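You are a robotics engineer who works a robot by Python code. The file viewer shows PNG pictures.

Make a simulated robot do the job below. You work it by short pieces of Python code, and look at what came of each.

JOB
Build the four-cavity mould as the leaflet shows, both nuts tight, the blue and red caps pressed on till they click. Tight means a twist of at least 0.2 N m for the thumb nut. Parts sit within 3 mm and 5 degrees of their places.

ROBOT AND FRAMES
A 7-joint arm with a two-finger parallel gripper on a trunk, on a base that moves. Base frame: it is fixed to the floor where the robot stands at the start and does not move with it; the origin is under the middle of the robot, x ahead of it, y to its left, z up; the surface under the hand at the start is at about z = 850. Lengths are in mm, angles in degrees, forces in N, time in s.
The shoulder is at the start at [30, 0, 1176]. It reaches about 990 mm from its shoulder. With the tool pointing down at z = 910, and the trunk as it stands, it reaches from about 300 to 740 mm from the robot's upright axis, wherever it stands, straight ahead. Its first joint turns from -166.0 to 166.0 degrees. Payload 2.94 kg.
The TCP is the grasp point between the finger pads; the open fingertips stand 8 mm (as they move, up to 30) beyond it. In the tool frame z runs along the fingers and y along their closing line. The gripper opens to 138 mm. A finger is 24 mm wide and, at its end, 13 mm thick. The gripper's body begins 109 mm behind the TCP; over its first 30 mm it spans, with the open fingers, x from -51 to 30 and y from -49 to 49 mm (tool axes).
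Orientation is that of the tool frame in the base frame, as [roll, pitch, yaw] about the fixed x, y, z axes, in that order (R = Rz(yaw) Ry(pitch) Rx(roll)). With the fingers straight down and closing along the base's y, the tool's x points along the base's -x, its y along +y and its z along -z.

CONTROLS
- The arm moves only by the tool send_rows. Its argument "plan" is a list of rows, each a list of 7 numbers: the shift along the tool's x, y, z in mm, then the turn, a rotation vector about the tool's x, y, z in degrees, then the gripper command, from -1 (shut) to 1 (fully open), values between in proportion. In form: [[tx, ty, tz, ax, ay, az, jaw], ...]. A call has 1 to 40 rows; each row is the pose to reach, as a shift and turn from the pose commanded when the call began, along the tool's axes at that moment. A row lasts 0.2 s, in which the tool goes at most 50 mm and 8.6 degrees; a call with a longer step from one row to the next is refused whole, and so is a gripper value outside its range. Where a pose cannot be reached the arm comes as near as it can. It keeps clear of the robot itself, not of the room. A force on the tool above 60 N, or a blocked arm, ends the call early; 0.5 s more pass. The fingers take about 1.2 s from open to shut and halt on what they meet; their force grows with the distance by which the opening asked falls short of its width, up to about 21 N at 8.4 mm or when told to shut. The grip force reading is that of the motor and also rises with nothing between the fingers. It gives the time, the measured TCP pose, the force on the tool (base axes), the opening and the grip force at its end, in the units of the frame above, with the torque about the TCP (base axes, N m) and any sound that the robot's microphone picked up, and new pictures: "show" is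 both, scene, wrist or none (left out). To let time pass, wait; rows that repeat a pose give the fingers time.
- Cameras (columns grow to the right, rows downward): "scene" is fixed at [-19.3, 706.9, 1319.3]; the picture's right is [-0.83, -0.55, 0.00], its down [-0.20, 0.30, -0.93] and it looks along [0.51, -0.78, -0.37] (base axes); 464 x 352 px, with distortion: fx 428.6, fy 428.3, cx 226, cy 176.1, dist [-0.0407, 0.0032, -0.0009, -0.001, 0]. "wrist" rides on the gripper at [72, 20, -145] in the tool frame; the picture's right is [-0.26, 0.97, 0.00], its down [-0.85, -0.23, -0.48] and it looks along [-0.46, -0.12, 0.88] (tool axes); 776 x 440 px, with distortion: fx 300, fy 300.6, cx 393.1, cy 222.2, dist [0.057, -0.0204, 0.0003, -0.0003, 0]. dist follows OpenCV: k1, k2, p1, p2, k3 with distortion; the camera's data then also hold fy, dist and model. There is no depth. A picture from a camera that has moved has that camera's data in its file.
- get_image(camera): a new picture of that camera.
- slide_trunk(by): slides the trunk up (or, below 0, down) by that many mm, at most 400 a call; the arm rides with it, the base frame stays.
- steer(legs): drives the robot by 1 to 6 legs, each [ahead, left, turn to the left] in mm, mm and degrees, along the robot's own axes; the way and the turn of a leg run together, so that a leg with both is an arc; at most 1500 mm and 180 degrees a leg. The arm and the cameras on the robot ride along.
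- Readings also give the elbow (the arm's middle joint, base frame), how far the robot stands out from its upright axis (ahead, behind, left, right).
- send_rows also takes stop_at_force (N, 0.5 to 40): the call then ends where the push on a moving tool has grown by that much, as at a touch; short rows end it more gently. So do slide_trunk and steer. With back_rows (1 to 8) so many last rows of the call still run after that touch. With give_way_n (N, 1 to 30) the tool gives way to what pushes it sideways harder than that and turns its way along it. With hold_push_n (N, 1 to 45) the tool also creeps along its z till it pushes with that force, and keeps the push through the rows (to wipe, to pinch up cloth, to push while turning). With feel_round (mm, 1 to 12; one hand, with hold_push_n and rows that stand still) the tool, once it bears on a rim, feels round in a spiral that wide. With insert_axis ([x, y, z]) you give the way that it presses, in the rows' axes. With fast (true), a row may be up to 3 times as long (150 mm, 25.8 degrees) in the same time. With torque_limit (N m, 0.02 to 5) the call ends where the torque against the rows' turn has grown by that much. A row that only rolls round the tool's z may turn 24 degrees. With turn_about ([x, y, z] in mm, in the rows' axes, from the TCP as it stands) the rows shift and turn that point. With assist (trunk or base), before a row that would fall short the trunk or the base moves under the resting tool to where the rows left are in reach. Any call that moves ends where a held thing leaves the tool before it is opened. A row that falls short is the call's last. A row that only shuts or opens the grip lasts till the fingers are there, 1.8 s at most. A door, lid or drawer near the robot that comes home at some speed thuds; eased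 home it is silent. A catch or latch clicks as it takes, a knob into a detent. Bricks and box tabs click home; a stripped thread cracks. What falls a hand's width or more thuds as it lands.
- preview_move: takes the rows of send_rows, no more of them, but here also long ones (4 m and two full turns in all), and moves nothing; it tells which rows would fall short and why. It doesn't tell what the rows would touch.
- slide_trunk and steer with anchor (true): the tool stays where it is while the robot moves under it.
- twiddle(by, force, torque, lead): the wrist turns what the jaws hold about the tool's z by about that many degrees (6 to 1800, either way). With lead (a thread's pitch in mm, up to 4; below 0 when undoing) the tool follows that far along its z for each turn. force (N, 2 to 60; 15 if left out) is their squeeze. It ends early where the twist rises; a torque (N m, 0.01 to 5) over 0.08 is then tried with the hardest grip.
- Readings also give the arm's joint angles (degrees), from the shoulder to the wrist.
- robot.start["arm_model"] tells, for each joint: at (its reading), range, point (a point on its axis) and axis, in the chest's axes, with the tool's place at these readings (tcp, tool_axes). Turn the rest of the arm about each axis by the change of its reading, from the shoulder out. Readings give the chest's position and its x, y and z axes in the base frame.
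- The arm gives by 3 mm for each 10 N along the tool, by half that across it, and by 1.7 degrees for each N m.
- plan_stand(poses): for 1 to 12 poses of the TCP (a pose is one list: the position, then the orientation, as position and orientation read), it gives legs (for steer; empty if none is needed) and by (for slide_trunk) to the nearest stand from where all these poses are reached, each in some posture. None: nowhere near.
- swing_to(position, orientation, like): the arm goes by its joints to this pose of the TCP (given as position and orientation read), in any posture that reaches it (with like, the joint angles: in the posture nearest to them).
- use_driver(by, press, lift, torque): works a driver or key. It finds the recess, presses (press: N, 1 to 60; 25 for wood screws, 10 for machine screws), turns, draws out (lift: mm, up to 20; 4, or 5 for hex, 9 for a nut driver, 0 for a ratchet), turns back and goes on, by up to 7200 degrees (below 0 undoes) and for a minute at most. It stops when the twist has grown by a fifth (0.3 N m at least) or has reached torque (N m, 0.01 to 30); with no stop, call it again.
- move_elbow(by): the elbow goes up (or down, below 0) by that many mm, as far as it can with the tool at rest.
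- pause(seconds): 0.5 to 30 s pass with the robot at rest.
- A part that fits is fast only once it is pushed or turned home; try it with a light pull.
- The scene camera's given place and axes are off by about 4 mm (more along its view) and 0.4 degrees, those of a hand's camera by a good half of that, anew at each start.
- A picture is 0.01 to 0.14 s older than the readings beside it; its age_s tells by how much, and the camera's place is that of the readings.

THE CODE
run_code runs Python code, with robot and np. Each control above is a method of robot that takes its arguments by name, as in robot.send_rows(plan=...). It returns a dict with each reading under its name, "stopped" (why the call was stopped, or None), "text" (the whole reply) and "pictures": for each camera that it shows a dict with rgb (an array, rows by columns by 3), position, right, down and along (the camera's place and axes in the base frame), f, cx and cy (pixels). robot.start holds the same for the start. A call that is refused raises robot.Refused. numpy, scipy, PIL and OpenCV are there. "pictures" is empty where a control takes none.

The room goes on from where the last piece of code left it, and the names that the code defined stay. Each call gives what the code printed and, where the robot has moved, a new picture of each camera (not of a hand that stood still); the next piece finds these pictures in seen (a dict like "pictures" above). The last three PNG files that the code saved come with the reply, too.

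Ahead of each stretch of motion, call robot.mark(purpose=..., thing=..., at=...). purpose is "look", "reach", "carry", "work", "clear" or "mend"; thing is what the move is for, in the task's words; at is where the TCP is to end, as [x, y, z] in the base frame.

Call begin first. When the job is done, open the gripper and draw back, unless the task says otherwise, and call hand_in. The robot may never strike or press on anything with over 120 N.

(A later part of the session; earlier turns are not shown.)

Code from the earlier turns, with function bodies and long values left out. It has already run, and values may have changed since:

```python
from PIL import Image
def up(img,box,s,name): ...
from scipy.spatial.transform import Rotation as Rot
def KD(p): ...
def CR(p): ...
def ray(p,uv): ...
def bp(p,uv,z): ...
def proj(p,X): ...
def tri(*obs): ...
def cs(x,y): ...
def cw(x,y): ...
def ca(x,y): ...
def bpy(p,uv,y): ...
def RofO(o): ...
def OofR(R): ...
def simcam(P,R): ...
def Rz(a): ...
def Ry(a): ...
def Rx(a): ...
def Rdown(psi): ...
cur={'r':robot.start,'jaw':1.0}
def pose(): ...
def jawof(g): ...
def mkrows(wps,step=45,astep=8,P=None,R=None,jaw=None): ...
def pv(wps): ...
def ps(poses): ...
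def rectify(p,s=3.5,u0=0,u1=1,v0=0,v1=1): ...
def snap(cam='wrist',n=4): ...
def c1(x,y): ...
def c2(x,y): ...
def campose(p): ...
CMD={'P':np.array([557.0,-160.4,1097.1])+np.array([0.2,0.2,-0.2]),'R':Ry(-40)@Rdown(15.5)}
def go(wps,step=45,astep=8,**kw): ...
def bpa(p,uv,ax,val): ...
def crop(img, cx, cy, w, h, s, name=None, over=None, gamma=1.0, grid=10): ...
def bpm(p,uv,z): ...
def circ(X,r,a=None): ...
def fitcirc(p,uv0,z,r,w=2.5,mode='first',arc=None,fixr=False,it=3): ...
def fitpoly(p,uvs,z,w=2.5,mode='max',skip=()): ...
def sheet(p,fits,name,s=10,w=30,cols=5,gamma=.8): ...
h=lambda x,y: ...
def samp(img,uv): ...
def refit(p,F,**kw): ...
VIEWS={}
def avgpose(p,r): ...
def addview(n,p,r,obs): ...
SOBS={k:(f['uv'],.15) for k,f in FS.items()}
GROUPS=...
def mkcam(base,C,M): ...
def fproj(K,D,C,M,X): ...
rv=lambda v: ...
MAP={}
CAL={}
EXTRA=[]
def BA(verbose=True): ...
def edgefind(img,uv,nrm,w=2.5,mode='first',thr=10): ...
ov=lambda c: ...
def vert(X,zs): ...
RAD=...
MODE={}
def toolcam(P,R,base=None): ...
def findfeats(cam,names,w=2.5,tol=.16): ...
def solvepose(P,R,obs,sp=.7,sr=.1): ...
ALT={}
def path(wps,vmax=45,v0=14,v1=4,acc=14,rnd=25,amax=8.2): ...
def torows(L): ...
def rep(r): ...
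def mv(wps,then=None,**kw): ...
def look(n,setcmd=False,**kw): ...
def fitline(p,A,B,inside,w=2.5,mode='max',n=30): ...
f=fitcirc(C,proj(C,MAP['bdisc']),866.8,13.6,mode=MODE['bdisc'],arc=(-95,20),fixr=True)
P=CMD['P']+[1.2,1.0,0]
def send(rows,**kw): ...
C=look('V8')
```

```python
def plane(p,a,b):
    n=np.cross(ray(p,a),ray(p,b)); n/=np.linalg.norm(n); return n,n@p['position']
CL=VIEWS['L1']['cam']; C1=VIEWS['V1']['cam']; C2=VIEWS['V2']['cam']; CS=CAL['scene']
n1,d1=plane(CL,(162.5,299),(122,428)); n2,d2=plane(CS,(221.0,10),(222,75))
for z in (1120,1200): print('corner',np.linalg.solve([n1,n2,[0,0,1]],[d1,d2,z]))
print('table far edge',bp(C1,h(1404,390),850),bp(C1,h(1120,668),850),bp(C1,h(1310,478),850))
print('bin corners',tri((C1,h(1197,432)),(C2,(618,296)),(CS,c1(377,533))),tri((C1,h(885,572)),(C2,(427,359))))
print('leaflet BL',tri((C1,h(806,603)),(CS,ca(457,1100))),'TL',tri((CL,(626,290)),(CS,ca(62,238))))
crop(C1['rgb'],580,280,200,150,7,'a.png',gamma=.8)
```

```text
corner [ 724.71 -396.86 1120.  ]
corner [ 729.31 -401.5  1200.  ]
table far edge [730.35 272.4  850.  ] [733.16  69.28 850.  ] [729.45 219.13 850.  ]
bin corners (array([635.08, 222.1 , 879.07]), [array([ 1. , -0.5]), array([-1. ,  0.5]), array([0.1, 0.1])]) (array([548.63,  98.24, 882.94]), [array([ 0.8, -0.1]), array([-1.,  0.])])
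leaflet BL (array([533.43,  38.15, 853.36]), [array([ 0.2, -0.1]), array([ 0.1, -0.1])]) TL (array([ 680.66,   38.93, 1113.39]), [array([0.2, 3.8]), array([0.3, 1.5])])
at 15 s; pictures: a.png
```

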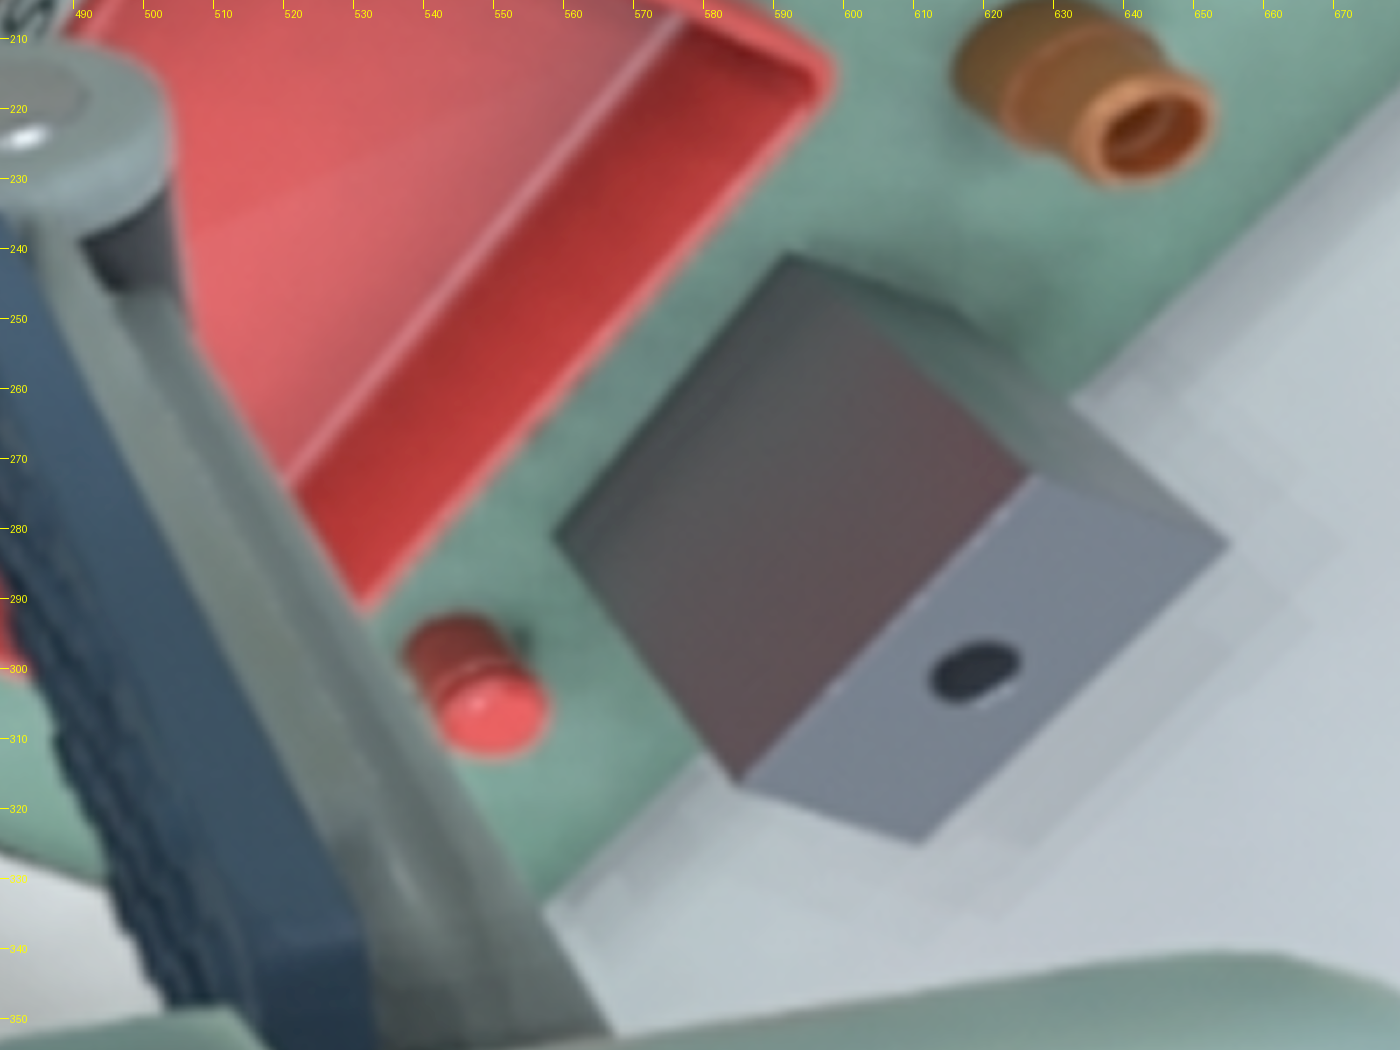

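```python
for k in ('bdisc',): RAD.pop(k)
for n in ('V5','V6','V7','V8'): ALT[n]=VIEWS.pop(n)
cap=bp(C1,(550,306.5),865.5); print(cap)
Rr=Ry(-6)@Rx(-4)@Rdown(-90)
G=np.array([cap[0],cap[1],855.5])-Rr[:,2]*29.5+[-0.5,0.3,0]; print(G)
robot.mark(purpose='clear',thing='blue cap',at=[308,70,950])
r=send([[0,0,1.0,0,0,0,jawof(27)]])
robot.mark(purpose='reach',thing='red cap',at=list(map(float,G)))
r=mv([((307,68,965),None),((520,135,1000),Rr),(G-Rr[:,2]*85,Rr),(G-Rr[:,2]*55,Rr)],rnd=25)
C=look('V9',show='a.png')
crop(C['rgb'],395,180,200,160,6,'c.png',gamma=.8)
```

```text
[678.57 109.92 865.5 ]
[674.99 112.27 884.77]
t: 15.8 | position: [308.0, 63.8, 901.4] | orientation: [-179.9, 0.4, 90.0] | wrist_force: [-0.1, 0.2, -0.1] | torque: [0.02, 0.0, -0.02] | finger_gap: 27.2 | gripper_force: 0.1 | joint angles: [-52.9, 27.1, -42.9, 143.9, 50.0, 23.6, 55.8] | joints allow a turn about the tool's z of: [140.0, -340.0]
  meas-cmd [ 0.6 -0.7 -0.3] [-0.4  0.1 -0. ]
t: 19.0 | position: [670.0, 114.7, 939.4] | orientation: [174.0, 4.2, 89.6] | wrist_force: [-0.2, 0.7, 0.0] | torque: [0.0, 0.01, 0.0] | finger_gap: 27.2 | gripper_force: 0.0 | joint angles: [-35.9, 62.3, -46.3, 67.7, 40.5, 60.5, 81.1] | joints allow a turn about the tool's z of: [100.0, -300.0]
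  meas-cmd [ 0.75 -1.41  0.07] [-0.22  0.02  0.02]
V9 feats ['bR', 'kL', 'kR', 'k1', 'k2', 'k3', 'k4', 'gL', 'gR', 'g1', 'g2', 'g3', 'g4', 'blkL'] | corr [ 0.2   0.89  0.87  0.06 -0.02 -0.02] rms 0.64
   real [670.29 115.12 940.17] [174.01   4.14  89.57] real-cmd [ 1.03 -0.99  0.84] [-0.17  0.02 -0.01]
at 19 s; pictures: scene, wrist, a.png, c.png
```

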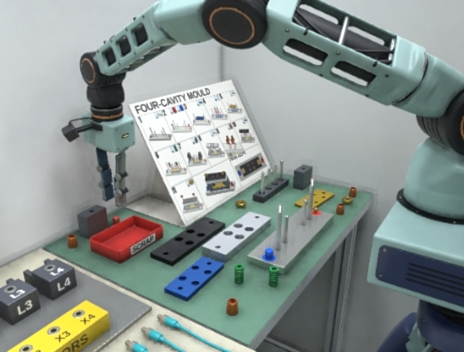

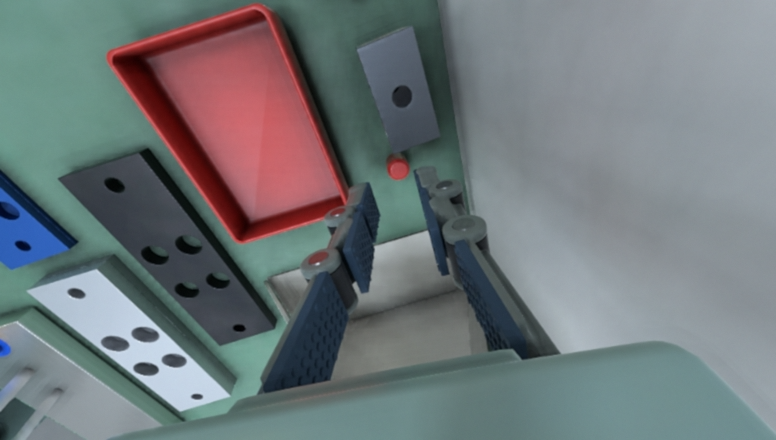

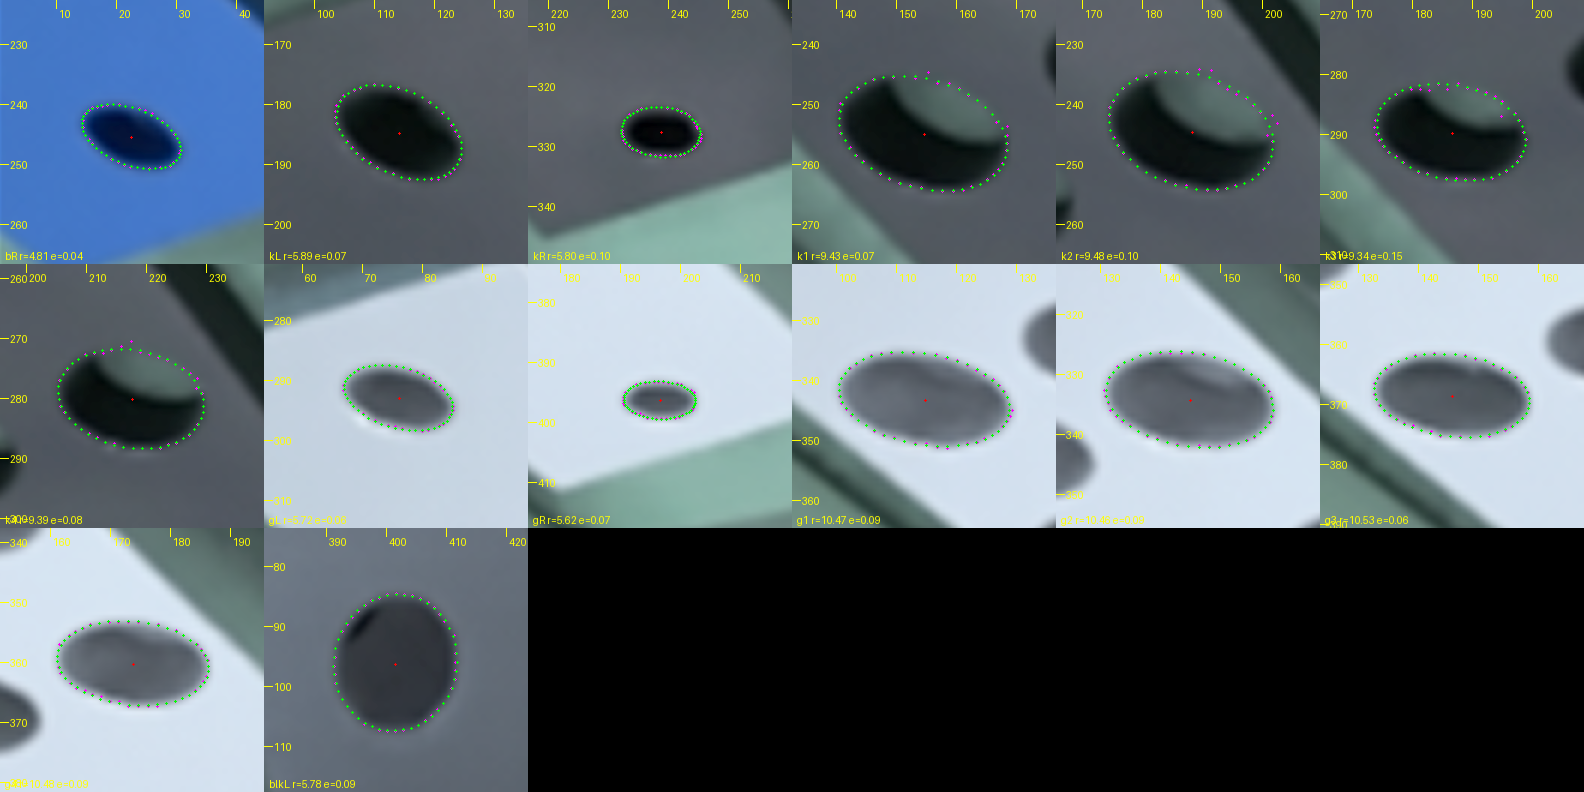

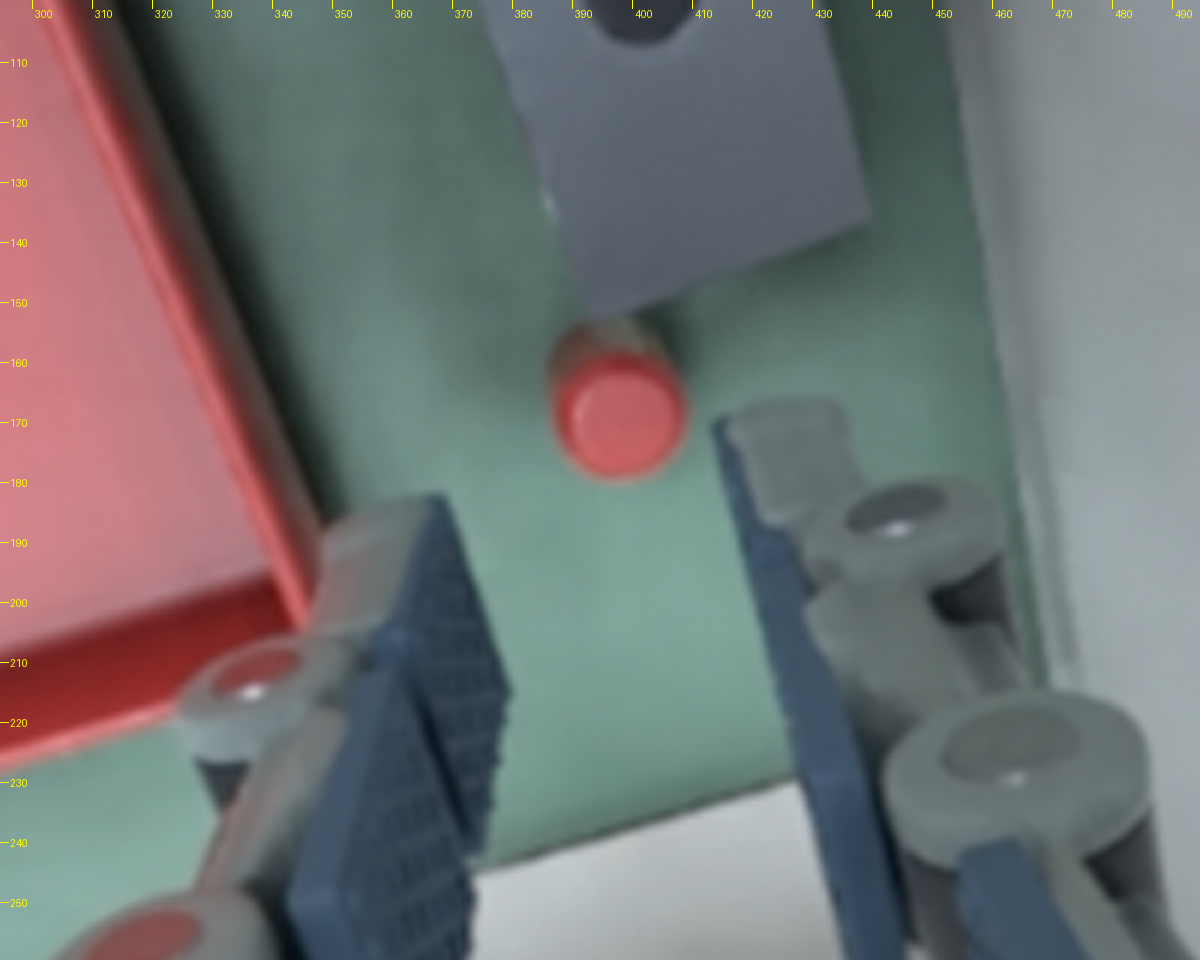

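```python
f=fitcirc(C,(398,168.5),864.5,8.3,mode=('first',(1,-1,-.5)),arc=(80,280),w=1.5); print(f['X'],f['r'],f['res'])
VIEWS['V9']['obs']['redcap']=((397.8,169.3),.5)
pb=fitpoly(C,[(357,49),(412,26),(440,136),(393,154)],901.7,w=2.5); print(pb['X'],np.linalg.norm(np.diff(pb['X'],axis=0),axis=1))
VIEWS['V9']['obs']['bk1']=(pb['uv'][0],.3); VIEWS['V9']['obs']['bk2']=(pb['uv'][3],.3)
BA(False); C=VIEWS['V9']['cam']; print(MAP['redcap'],MAP['blkL'],CAL['he'],VIEWS['V9']['Pt'],bp(C,f['uv'],864.5),bp(C,(456,140),850),bp(C,(340,185),880))
cap=bp(C,f['uv'],864.5)
G=np.array([cap[0],cap[1],855.5])-Rr[:,2]*29.5+[-0.5,0.3,0]; print(G)
r=mv([(G+[-.4,.4,-.4],Rr)],vmax=16)
C=look('V10')
```

```text
[680.14 108.64 864.5 ] 8.397942439715726 0.06597104972050807
[[675.52 191.84 901.7 ]
 [705.25 193.65 901.7 ]
 [708.91 136.08 901.7 ]
 [678.93 134.54 901.7 ]] [29.78 57.69 30.02]
[679.75 108.42 864.22] [691.77 163.99 902.12] [-1.28 -1.66  0.05  0.07  0.16  0.41] [670.13 114.76 939.59] [679.89 108.45 864.5 ] [730.43 111.45 850.  ] [636.83 116.34 880.  ]
[676.31 110.81 884.77]
t: 20.2 | position: [674.6, 112.1, 883.6] | orientation: [174.0, 4.2, 89.7] | wrist_force: [0.1, 0.2, 0.0] | torque: [0.02, -0.01, -0.03] | finger_gap: 27.2 | gripper_force: 0.1 | joint angles: [-33.9, 67.2, -43.5, 66.4, 42.0, 56.1, 80.6] | joints allow a turn about the tool's z of: [100.0, -300.0]
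  meas-cmd [-1.31  0.89 -0.77] [-0.22  0.02  0.12]
V10 feats ['kL', 'kR', 'k1', 'k2', 'k3', 'k4', 'g1', 'g2', 'blkL'] | corr [ 0.12 -0.25  0.08  0.02 -0.02 -0.03] rms 0.29
   real [675.05 111.52 883.69] [174.03   4.19  89.65] real-cmd [-0.86  0.3  -0.67] [-0.22  0.04  0.07]
at 20 s; pictures: scene, wrist
```

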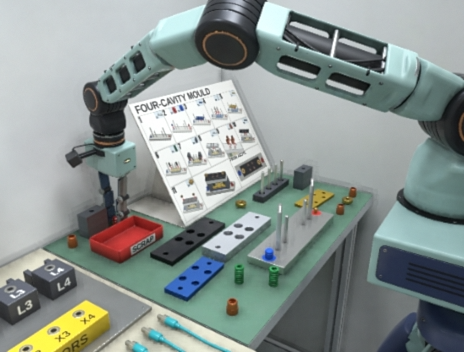

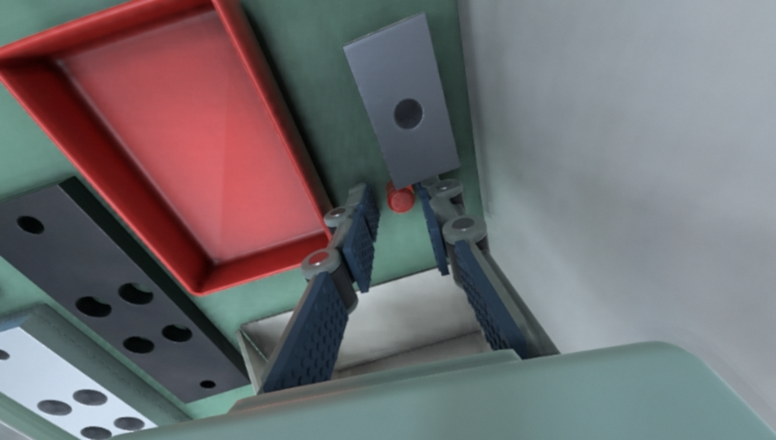

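```python
r=mv([(CMD['P']+[1.0,-.3,.3],Rr)],then=[-1])
C=look('V11'); crop(C['rgb'],395,195,70,70,12,'a.png',gamma=.7)
print(r['finger_gap'])
if 14<r['finger_gap']<19:
    Rp=Rx(-4)@Rdown(-90); T=np.array([306.3,-166.7,886])-Rp[:,2]*33.5
    robot.mark(purpose='carry',thing='red cap',at=list(map(float,T)))
    r=mv([(CMD['P']-Rr[:,2]*85,Rr),((530,125,1010),Rp),((400,-60,1025),Rp),((310,-172,1020),Rp),(T+[0,-3,40],Rp),(T,Rp)],rnd=22)
    C=look('V12',show='b.png')
    crop(C['rgb'],395,195,120,100,10,'c.png',gamma=.8)
```

```text
t: 21.1 | position: [675.7, 111.0, 882.3] | orientation: [174.0, 4.2, 89.7] | wrist_force: [-0.2, 0.2, 0.5] | torque: [0.01, -0.04, 0.03] | finger_gap: 17.6 | gripper_force: 21.1 | joint angles: [-33.8, 67.4, -43.5, 66.0, 42.0, 56.3, 80.7] | joints allow a turn about the tool's z of: [100.0, -300.0]
  meas-cmd [-1.21  0.09 -2.37] [-0.22  0.02  0.12]
V11 feats ['kL', 'kR', 'k1', 'k2', 'k3', 'k4', 'g1', 'g2', 'blkL'] | corr [0.48 0.5  0.77 0.   0.05 0.04] rms 0.33
   real [676.43 111.03 883.84] [174.02   4.19  89.64] real-cmd [-0.48  0.12 -0.83] [-0.21  0.03  0.06]
17.6
t: 25.3 | position: [306.4, -164.2, 921.0] | orientation: [-179.9, 4.1, 90.1] | wrist_force: [0.2, 0.0, -0.3] | torque: [-0.02, 0.0, 0.0] | finger_gap: 17.6 | gripper_force: 21.0 | joint angles: [-14.7, 26.8, -46.4, 139.1, 39.2, 24.8, 25.5] | joints allow a turn about the tool's z of: [180.0, -300.0]
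  meas-cmd [0.1  0.16 1.58] [-0.1   0.1   0.09]
V12 feats ['yL', 'y2', 'blkR'] | corr [ 0.34  0.56 -0.37  0.03 -0.02 -0.01] rms 0.58
   real [ 305.77 -163.7   920.25] [-179.93    4.11   90.13] real-cmd [-0.53  0.66  0.83] [-0.11  0.07  0.13]
at 25 s; pictures: scene, wrist, a.png, b.png, c.png
```

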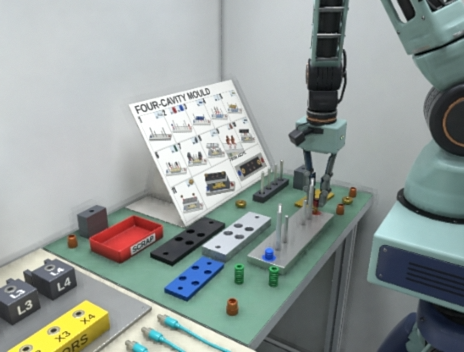

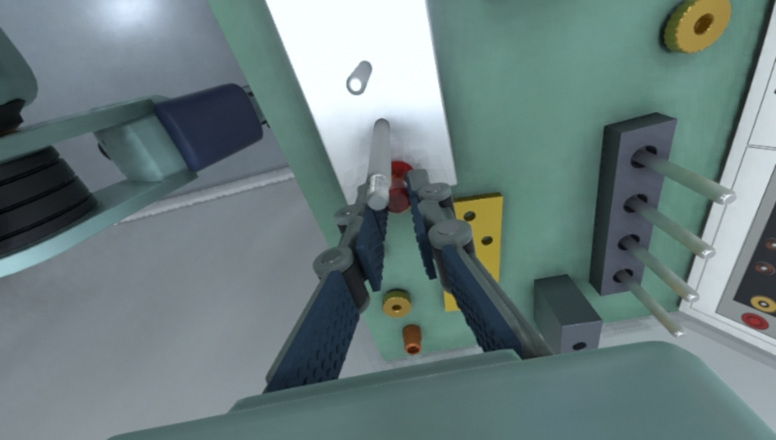

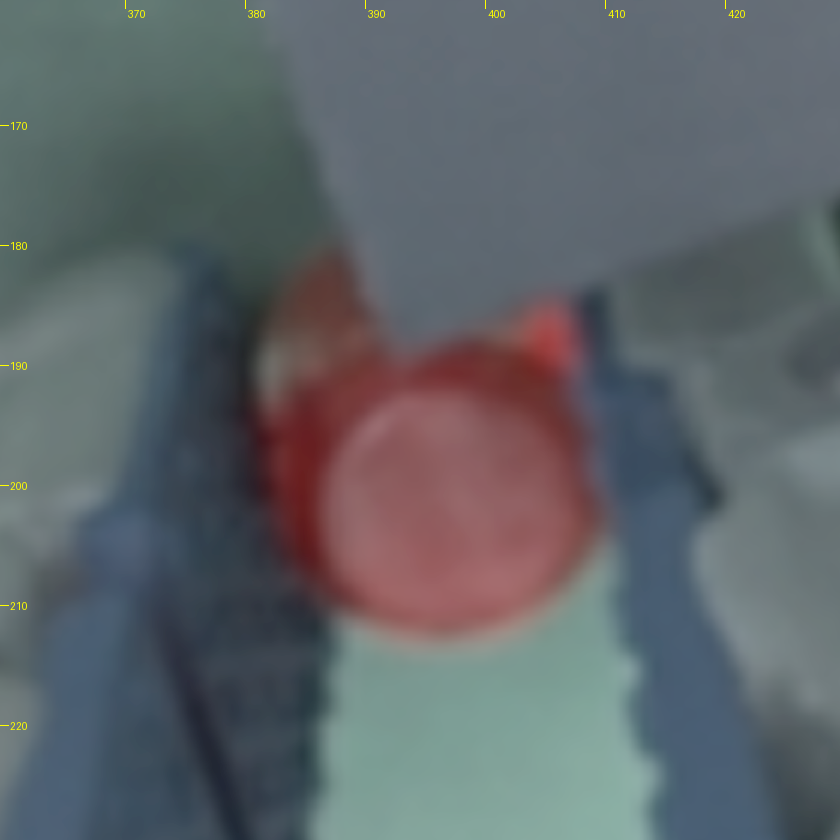

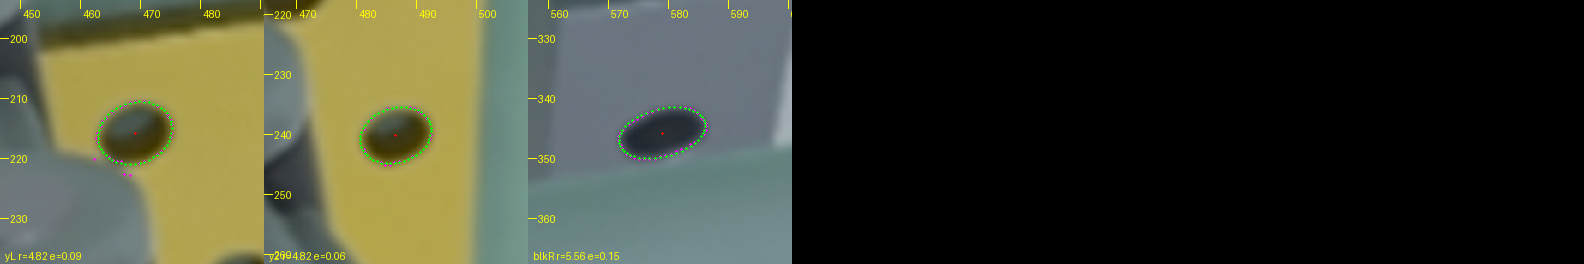

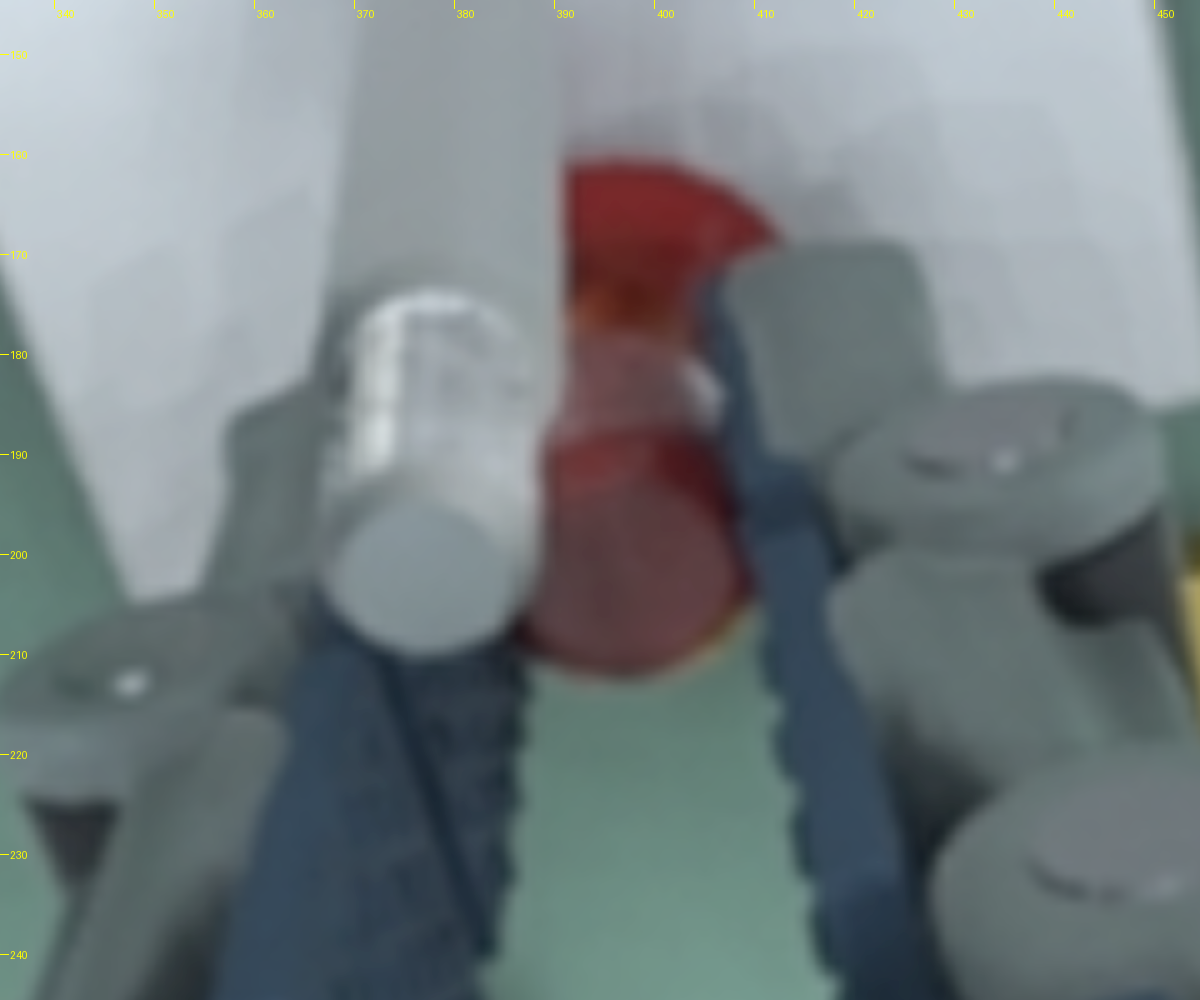

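```python
v=VIEWS['V11']; c=v['cam']
ft=fitcirc(c,(396.7,201.8),866,6.5,mode=('max',(1,1,1)),w=1.5,arc=(-110,60)); print('top',ft['X'],ft['r'],ft['res'])
fb=fitcirc(c,proj(c,[679.5,108.4,850.3]),850.3,8.3,mode=('max',(0,-1,-1)),w=2.5,arc=(-80,-25),fixr=True); print('bot',fb['X'])
print(v['Rt'].T@(ft['X']-v['Pt']),v['Rt'].T@(fb['X']-v['Pt']))
capT=v['Rt'].T@(ft['X']-v['Pt']); capB=v['Rt'].T@(np.r_[ft['X'][:2],850.2]-v['Pt']); capR=v['Rt'].T
def capov(v): return [(proj(v['cam'],v['Pt']+(circ([0,0,0],r_)@capR.T+X)@v['Rt'].T),col) for X,r_,col in [(capT,6.5,(0,255,0)),(capB,8.3,(255,255,0))]]
a=crop(VIEWS['V11']['p']['rgb'],395,192,50,60,14,gamma=.7,over=capov(VIEWS['V11'])); b=crop(VIEWS['V12']['p']['rgb'],395,192,50,60,14,gamma=.6,over=capov(VIEWS['V12']))
Image.fromarray(np.hstack([a,b])).save('a.png')
crop(C['rgb'],665,235,170,260,5.5,'b.png',gamma=.8)
crop(C['rgb'],385,130,160,170,7,'c.png',gamma=1)
```

```text
top [678.4  108.54 866.  ] 6.206682461860368 0.20107121726421046
bot [681.74 105.1  850.3 ]
[-1.16  0.1  18.08] [-3.43  1.78 34.25]
at 25 s; pictures: a.png, b.png, c.png
```

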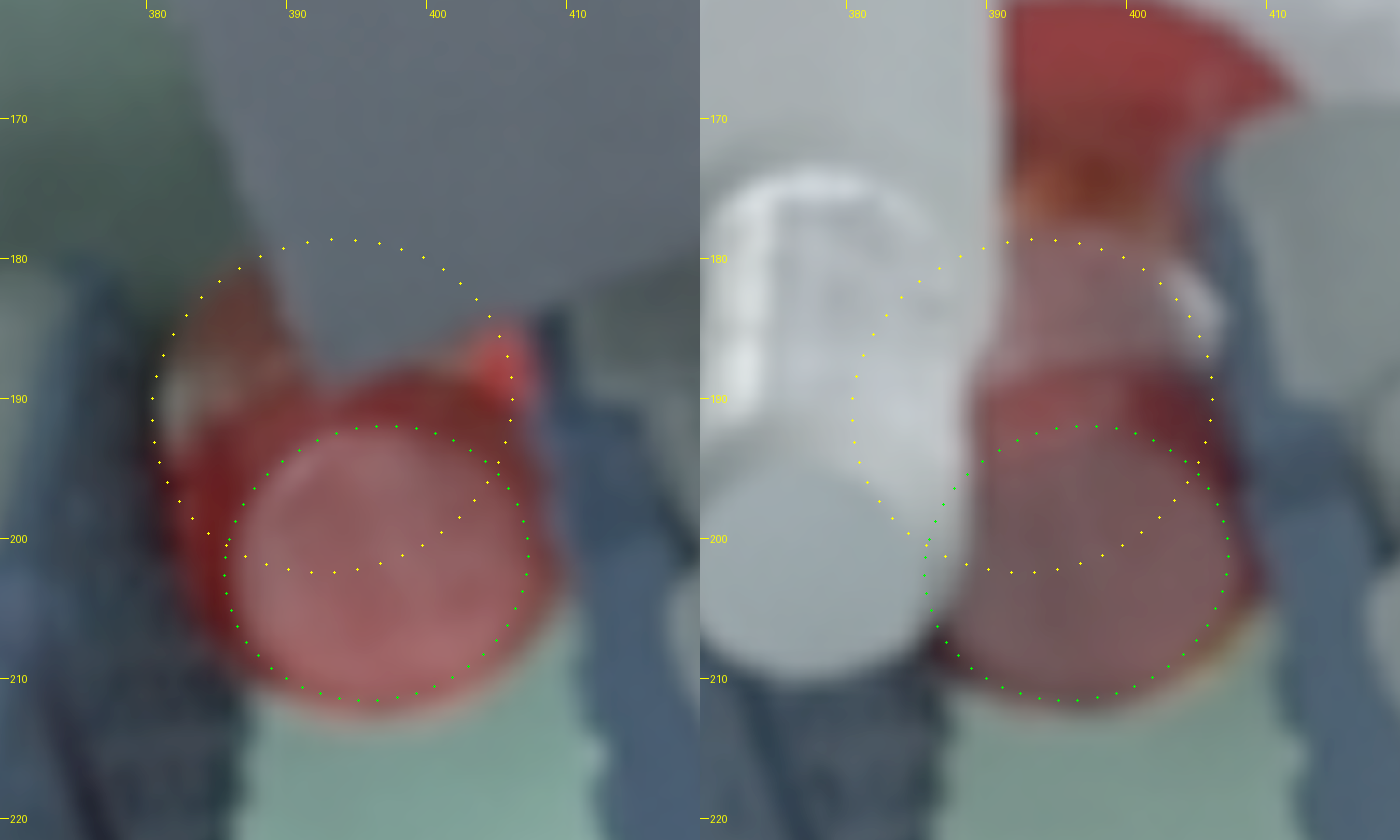

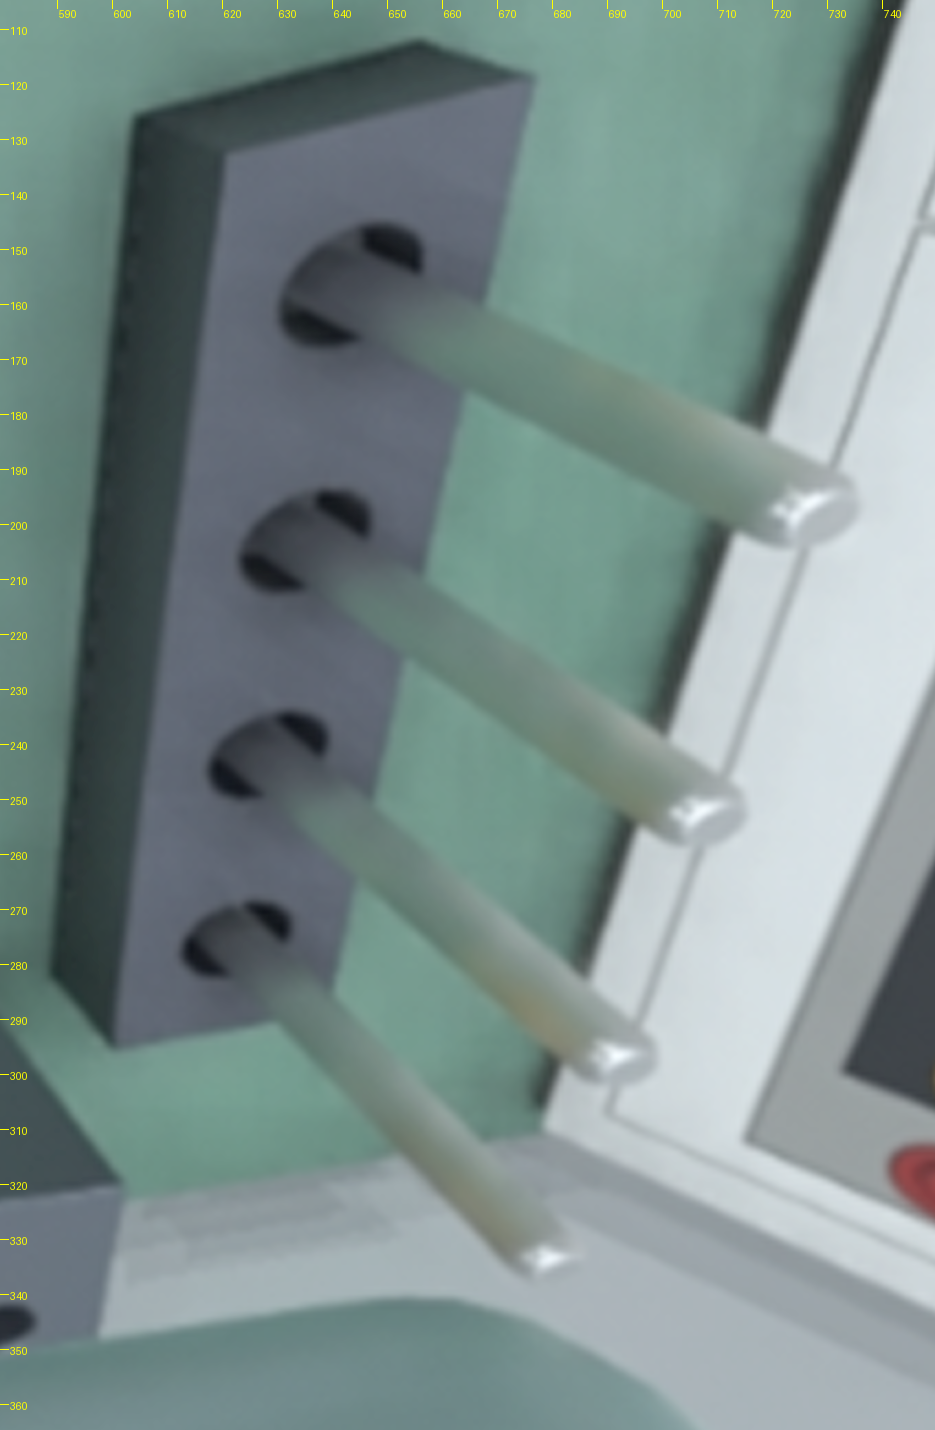

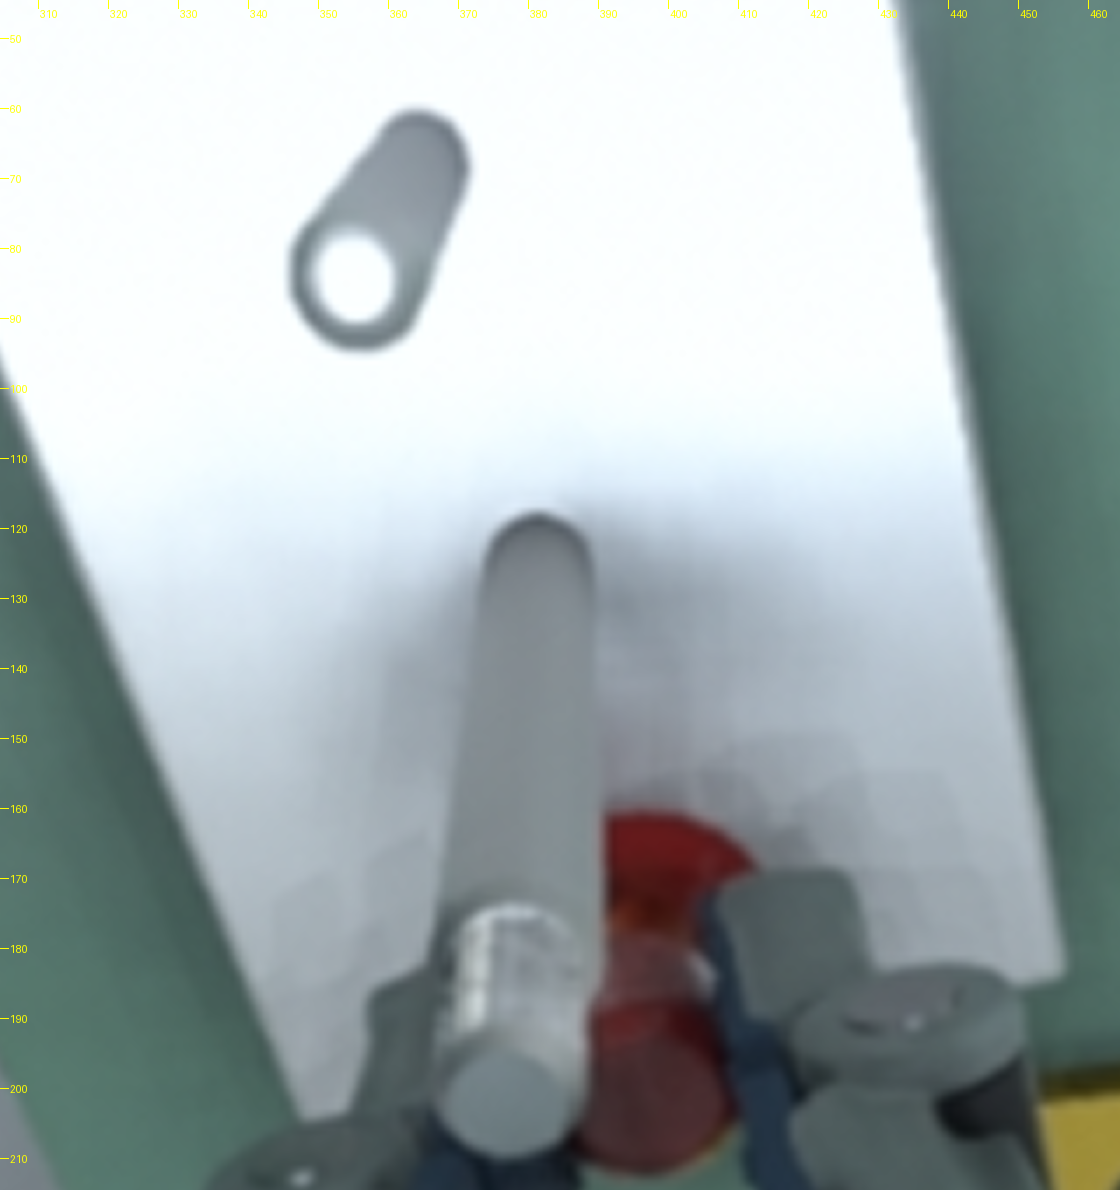

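```python
o=VIEWS['V12']['obs']
f=fitcirc(C,(355,84.4),927.6,2.5,mode=('max',(1,1,1)),w=1.5); print('sRtop',f['X'],f['r'],f['res']); o['shortR top']=(f['uv'],.2)
f=fitcirc(C,(376.8,202.3),966.4,2.8,mode='max',w=1.5); print('lRtop',f['X'],f['r'],f['res']); o['longR top']=(f['uv'],.3)
f=fitcirc(C,(364.5,67),866.8,4,mode=('max',(-1,-1,-1)),w=1.5,arc=(-80,80)); print('sRfoot',f['X'],f['r'],f['res']); o['shortR foot']=(f['uv'],.3); MAP['shortR foot']=f['X']
f=fitcirc(C,(381.2,125),866.8,5,mode=('max',(-1,-1,-1)),w=1.5,arc=(-80,80)); print('lRfoot',f['X'],f['r'],f['res']); o['longR foot']=(f['uv'],.3); MAP['longR foot']=f['X']
f=fitcirc(C,proj(C,MAP['rdisc']),866.8,13.6,mode=('max',(0,-1,-1)),w=2.5,arc=(-55,10),fixr=True); print('rdisc',f['X'],f['r'],f['res'])
for nm,A,B,i in [('front',(268,-70,866.8),(268,-175,866.8),(1,0,0)),('back',(345.6,-75,866.8),(345.6,-178,866.8),(-1,0,0))]:
    Y,E=fitline(C,A,B,i,mode=('max',(1,1,1))); print(nm,np.median(Y,0),Y[[1,-2]].ravel())
o['baseBR']=((456.7,183.6),.4); MAP['baseBR']=bp(C,(456.7,183.6),866.8); VIEWS['W0']['obs']['baseBR']=(cw(499,495),.5); SOBS['baseBR']=(cs(1043,228),3)
for k,uv,w in [('pin1',(727,197.5),(531,758)),('pin2',(707.5,252.8),(463,773)),('pin3',(692.3,297),(396,787)),('pin4',(679,333.6),(331,802))]:
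    o[k]=(uv,.5); VIEWS['W0']['obs'][k]=(cw(*w),.5)
o['nut2']=(fitcirc(C,(396.8,306.5),861,4,mode=('max',(-1,-1,-1)),w=2)['uv'],.3); o['bushC']=((413,349),.7)
GROUPS['zbase']+=['shortR foot','longR foot']; GROUPS['zpin']=['pin1','pin2','pin3','pin4']; GROUPS['znut']=['nut1','nut2']
EXTRA.append(lambda X:np.r_[(X('shortR foot')-X('shortR top'))[:2],(X('longR foot')-X('longR top'))[:2],(X('bdisc')-X('blue stud'))[:2]]/.1)
EXTRA.append(lambda X:np.r_[(X('shortL top')+X('shortR top')-X('longL top')-X('longR top'))[:2],(X('bdisc')+X('red stud')-X('longL top')-X('longR top'))[:2]]/.1)
EXTRA.append(lambda X:np.r_[np.linalg.norm(X('shortL top')-X('shortR top'))-np.linalg.norm(X('bL')-X('bR')),np.linalg.norm(X('longL top')-X('longR top'))-np.linalg.norm(X('gL')-X('gR'))]/.1)
EXTRA.append(lambda X:np.array([np.cross((X(k)-X('longL top')),(X('longR top')-X('longL top')))[2]/158 for k in ('shortL top','bdisc')])/.1)
for n in ('V10','V11'): ALT[n]=VIEWS.pop(n)
BA()
for k in ['bdisc','red stud','longL top','longR top','shortL top','shortR top','baseFL','baseBL','baseFR','baseBR','yL','yR','pin1','pin2','pin3','pin4','nut1','nut2','blkR','bushC']: print(k,MAP[k],end='; ')
print(VIEWS['V12']['Pt'])
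```

```text
sRtop [306.69 -96.93 927.6 ] 2.2245785346586167 0.05854361527299775
lRtop [ 306.64 -130.46  966.4 ] 3.0136833969660315 0.19684191598799197
sRfoot [306.6  -97.11 866.8 ] 4.023653826852334 0.06947522889937616
lRfoot [ 306.72 -130.1   866.8 ] 5.002588670245345 0.07110283031530484
rdisc [ 306.7  -167.42  866.8 ] 13.6 0.1014072953686907
front [ 267.65 -122.53  866.8 ] [ 267.86  -73.63  866.8   267.24 -171.49  866.8 ]
back [ 345.75 -126.48  866.8 ] [ 345.84  -78.58  866.8   346.17 -174.5   866.8 ]
he [-1.22 -1.66  0.01  0.06  0.15  0.41] sd [0.34 0.22 0.79 0.05 0.06 0.06]
scene [ 5.95 -3.55  0.05  0.16  0.36 -0.26] q [ 11.7    0.87   8.1  -25.47  13.18  13.78  37.28  29.51]
W0 [-0.02 -0.27  0.18  0.    0.01 -0.02] rms 0.47 []
V1 [ 0.14  0.3   0.44 -0.09  0.01 -0.03] rms 0.68 []
L1 [-0.17  0.15 -0.2  -0.01  0.02 -0.  ] rms 0.64 []
V2 [ 0.09 -0.5  -0.32  0.05  0.03  0.05] rms 0.2 []
V3 [ 0.44 -0.32 -0.06  0.04 -0.05  0.02] rms 0.2 []
V4 [-0.81  0.1   0.11 -0.03  0.06 -0.04] rms 0.18 []
V9 [ 0.03  0.48  0.41  0.02  0.02 -0.  ] rms 0.21 []
V12 [ 0.15  0.15 -0.55 -0.   -0.03  0.04] rms 0.34 []
scene  rms 0.67 [('baseBR', [-2.8, -0.2])]
fing  rms 1.24 [(3, [-0.3, -3.2]), (10, [3.3, 0.6])]
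bdisc [306.22  64.37 867.3 ]; red stud [ 306.58 -167.02  875.77]; longL top [306.28  27.76 966.89]; longR top [ 306.53 -130.4   966.91]; shortL top [306.32  -5.32 927.77]; shortR top [306.48 -97.3  927.75]; baseFL [267.68  79.78 867.29]; baseBL [345.69  80.78 867.27]; baseFR [ 267.73 -181.41  867.29]; baseBR [ 346.06 -182.44  867.3 ]; yL [ 352.34 -218.    857.39]; yR [ 341.14 -309.31  857.39]; pin1 [ 466.74 -197.16  925.14]; pin2 [ 466.64 -233.1   925.15]; pin3 [ 466.64 -268.87  925.14]; pin4 [ 466.18 -304.66  925.15]; nut1 [ 487.85 -127.34  862.84]; nut2 [ 271.94 -295.8   862.85]; blkR [ 415.61 -338.03  902.21]; bushC [ 274.74 -345.67  873.41]; [ 305.58 -164.11  920.08]
at 25 s; pictures: none, as the robot has not moved
```

```python
for k,r_ in [('shortR top',2.25),('shortL top',2.25)]: RAD[k]=r_; MODE[k]=('max',(1,1,1))
RAD['nut2']=4.4; MODE['nut2']=('max',(-1,-1,-1))
STUD=np.array([306.6,-167.0,0])
r=mv([(STUD+[0,0,881.5]-Rr@capB,Rr)],vmax=8)
C=look('V13')
v=VIEWS['V13']; print('cap bottom',v['Pt']+v['Rt']@capB)
f=fitcirc(C,proj(C,MAP['shortR foot']),867.3,4,mode=('max',(-1,-1,-1)),w=2,arc=(-80,80)); print('sRfoot',f['X'],f['r'],f['res'])
f=fitcirc(C,proj(C,MAP['longR foot']),867.3,5,mode=('max',(-1,-1,-1)),w=2,arc=(-80,80)); print('lRfoot',f['X'],f['r'],f['res'])
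```

```text
t: 26.8 | position: [305.7, -164.7, 915.7] | orientation: [174.1, 4.0, 89.6] | wrist_force: [-0.1, -0.4, -0.2] | torque: [0.01, 0.03, 0.01] | finger_gap: 17.6 | gripper_force: 21.1 | joint angles: [-3.3, 22.4, -36.1, 143.6, 49.2, 16.3, 12.9] | joints allow a turn about the tool's z of: [180.0, -300.0]
  meas-cmd [ 1.08 -0.07  0.55] [-0.02  0.11  0.01]
V13 feats ['blkR', 'shortR top'] | corr [-1.33 -0.04 -0.24  0.03  0.    0.11] rms 0.24
   real [ 304.3  -164.79  914.77] [174.19   4.02  89.71] real-cmd [-0.32 -0.15 -0.37] [-0.04  0.21  0.12]
cap bottom [ 306.16 -167.17  881.12]
sRfoot [306.39 -97.33 867.3 ] 3.9305729415441326 0.09060848222272355
lRfoot [ 306.52 -130.35  867.3 ] 4.94740940229094 0.061498058379187925
at 27 s; pictures: scene, wrist
```

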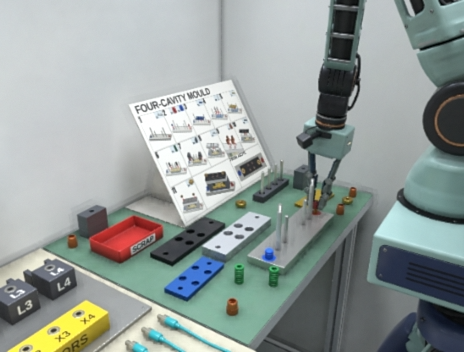

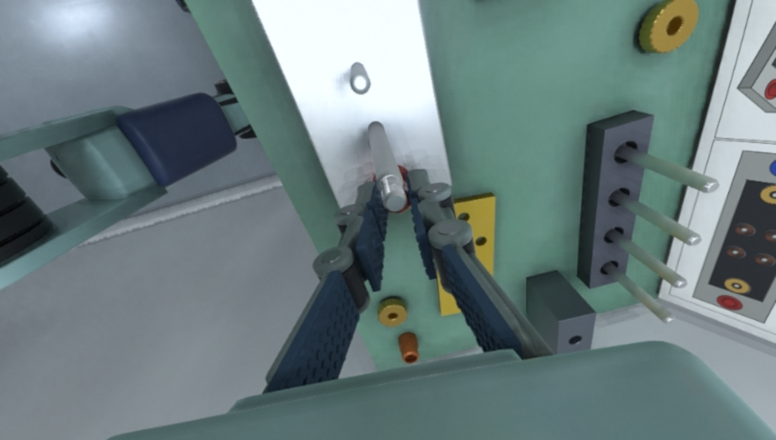

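```python
robot.mark(purpose='work',thing='red cap',at=[304.8,-164.6,902])
P=CMD['P']+[0.4,0.15,0]
r=mv([(P+[0,0,-1.5],None),(P+[0,0,-18],None)],vmax=3,rnd=0,stop_at_force=14)
C=look('V14'); v=VIEWS.get('V14') or ALT['V14']; print('cap bottom',v['Pt']+v['Rt']@capB)
```

```text
t: 29.0 | position: [303.6, -164.5, 900.9] | orientation: [174.1, 4.1, 89.5] | wrist_force: [1.3, -0.3, 0.9] | torque: [0.03, 0.04, 0.02] | finger_gap: 16.9 | gripper_force: 21.0 | joint angles: [2.5, 24.0, -30.0, 143.7, 54.4, 13.6, 7.7] | joints allow a turn about the tool's z of: [180.0, -300.0] | heard: snap | stopped in row 7: the force on the tool changed by as much as was asked; the commanded pose now lies on the row's line, as far along as the tool got
  meas-cmd [-1.42 -0.02 -0.  ] [-0.12  0.12 -0.09]
V14 feats ['y2', 'shortR top'] | corr [ 0.61 -0.39  0.19  0.01 -0.03  0.07] rms 0.26
   real [ 303.42 -165.52  901.05] [174.16   4.07  89.64] real-cmd [-1.6  -1.03  0.14] [-0.09  0.18  0.04]
cap bottom [ 305.3  -167.94  867.4 ]
at 29 s; pictures: scene, wrist
```

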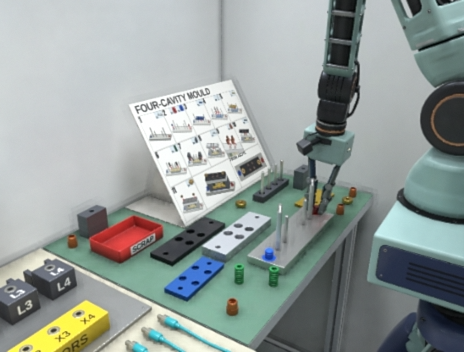

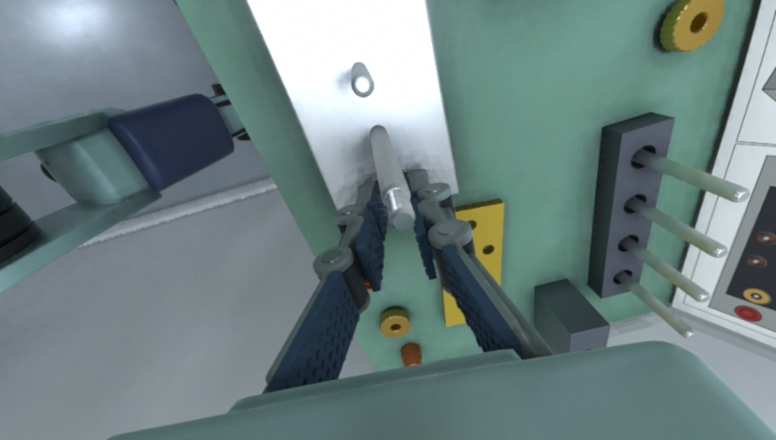

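```python
r=mv([(CMD['P']+[-.5,-.3,2.0],None)],vmax=2,v1=2,then=[-1,-1])
```

```text
t: 29.8 | position: [303.6, -164.5, 900.9] | orientation: [174.1, 4.1, 89.5] | wrist_force: [0.3, -0.8, -4.0] | mean force: [0.89, 0.54, -3.08] | torque: [0.01, 0.09, -0.01] | finger_gap: 16.9 | gripper_force: 20.9 | joint angles: [2.3, 24.0, -30.1, 143.7, 54.2, 13.6, 7.8] | joints allow a turn about the tool's z of: [180.0, -300.0]
  meas-cmd [-0.92  0.28 -2.  ] [-0.12  0.12 -0.09]
at 30 s; pictures: scene, wrist
```

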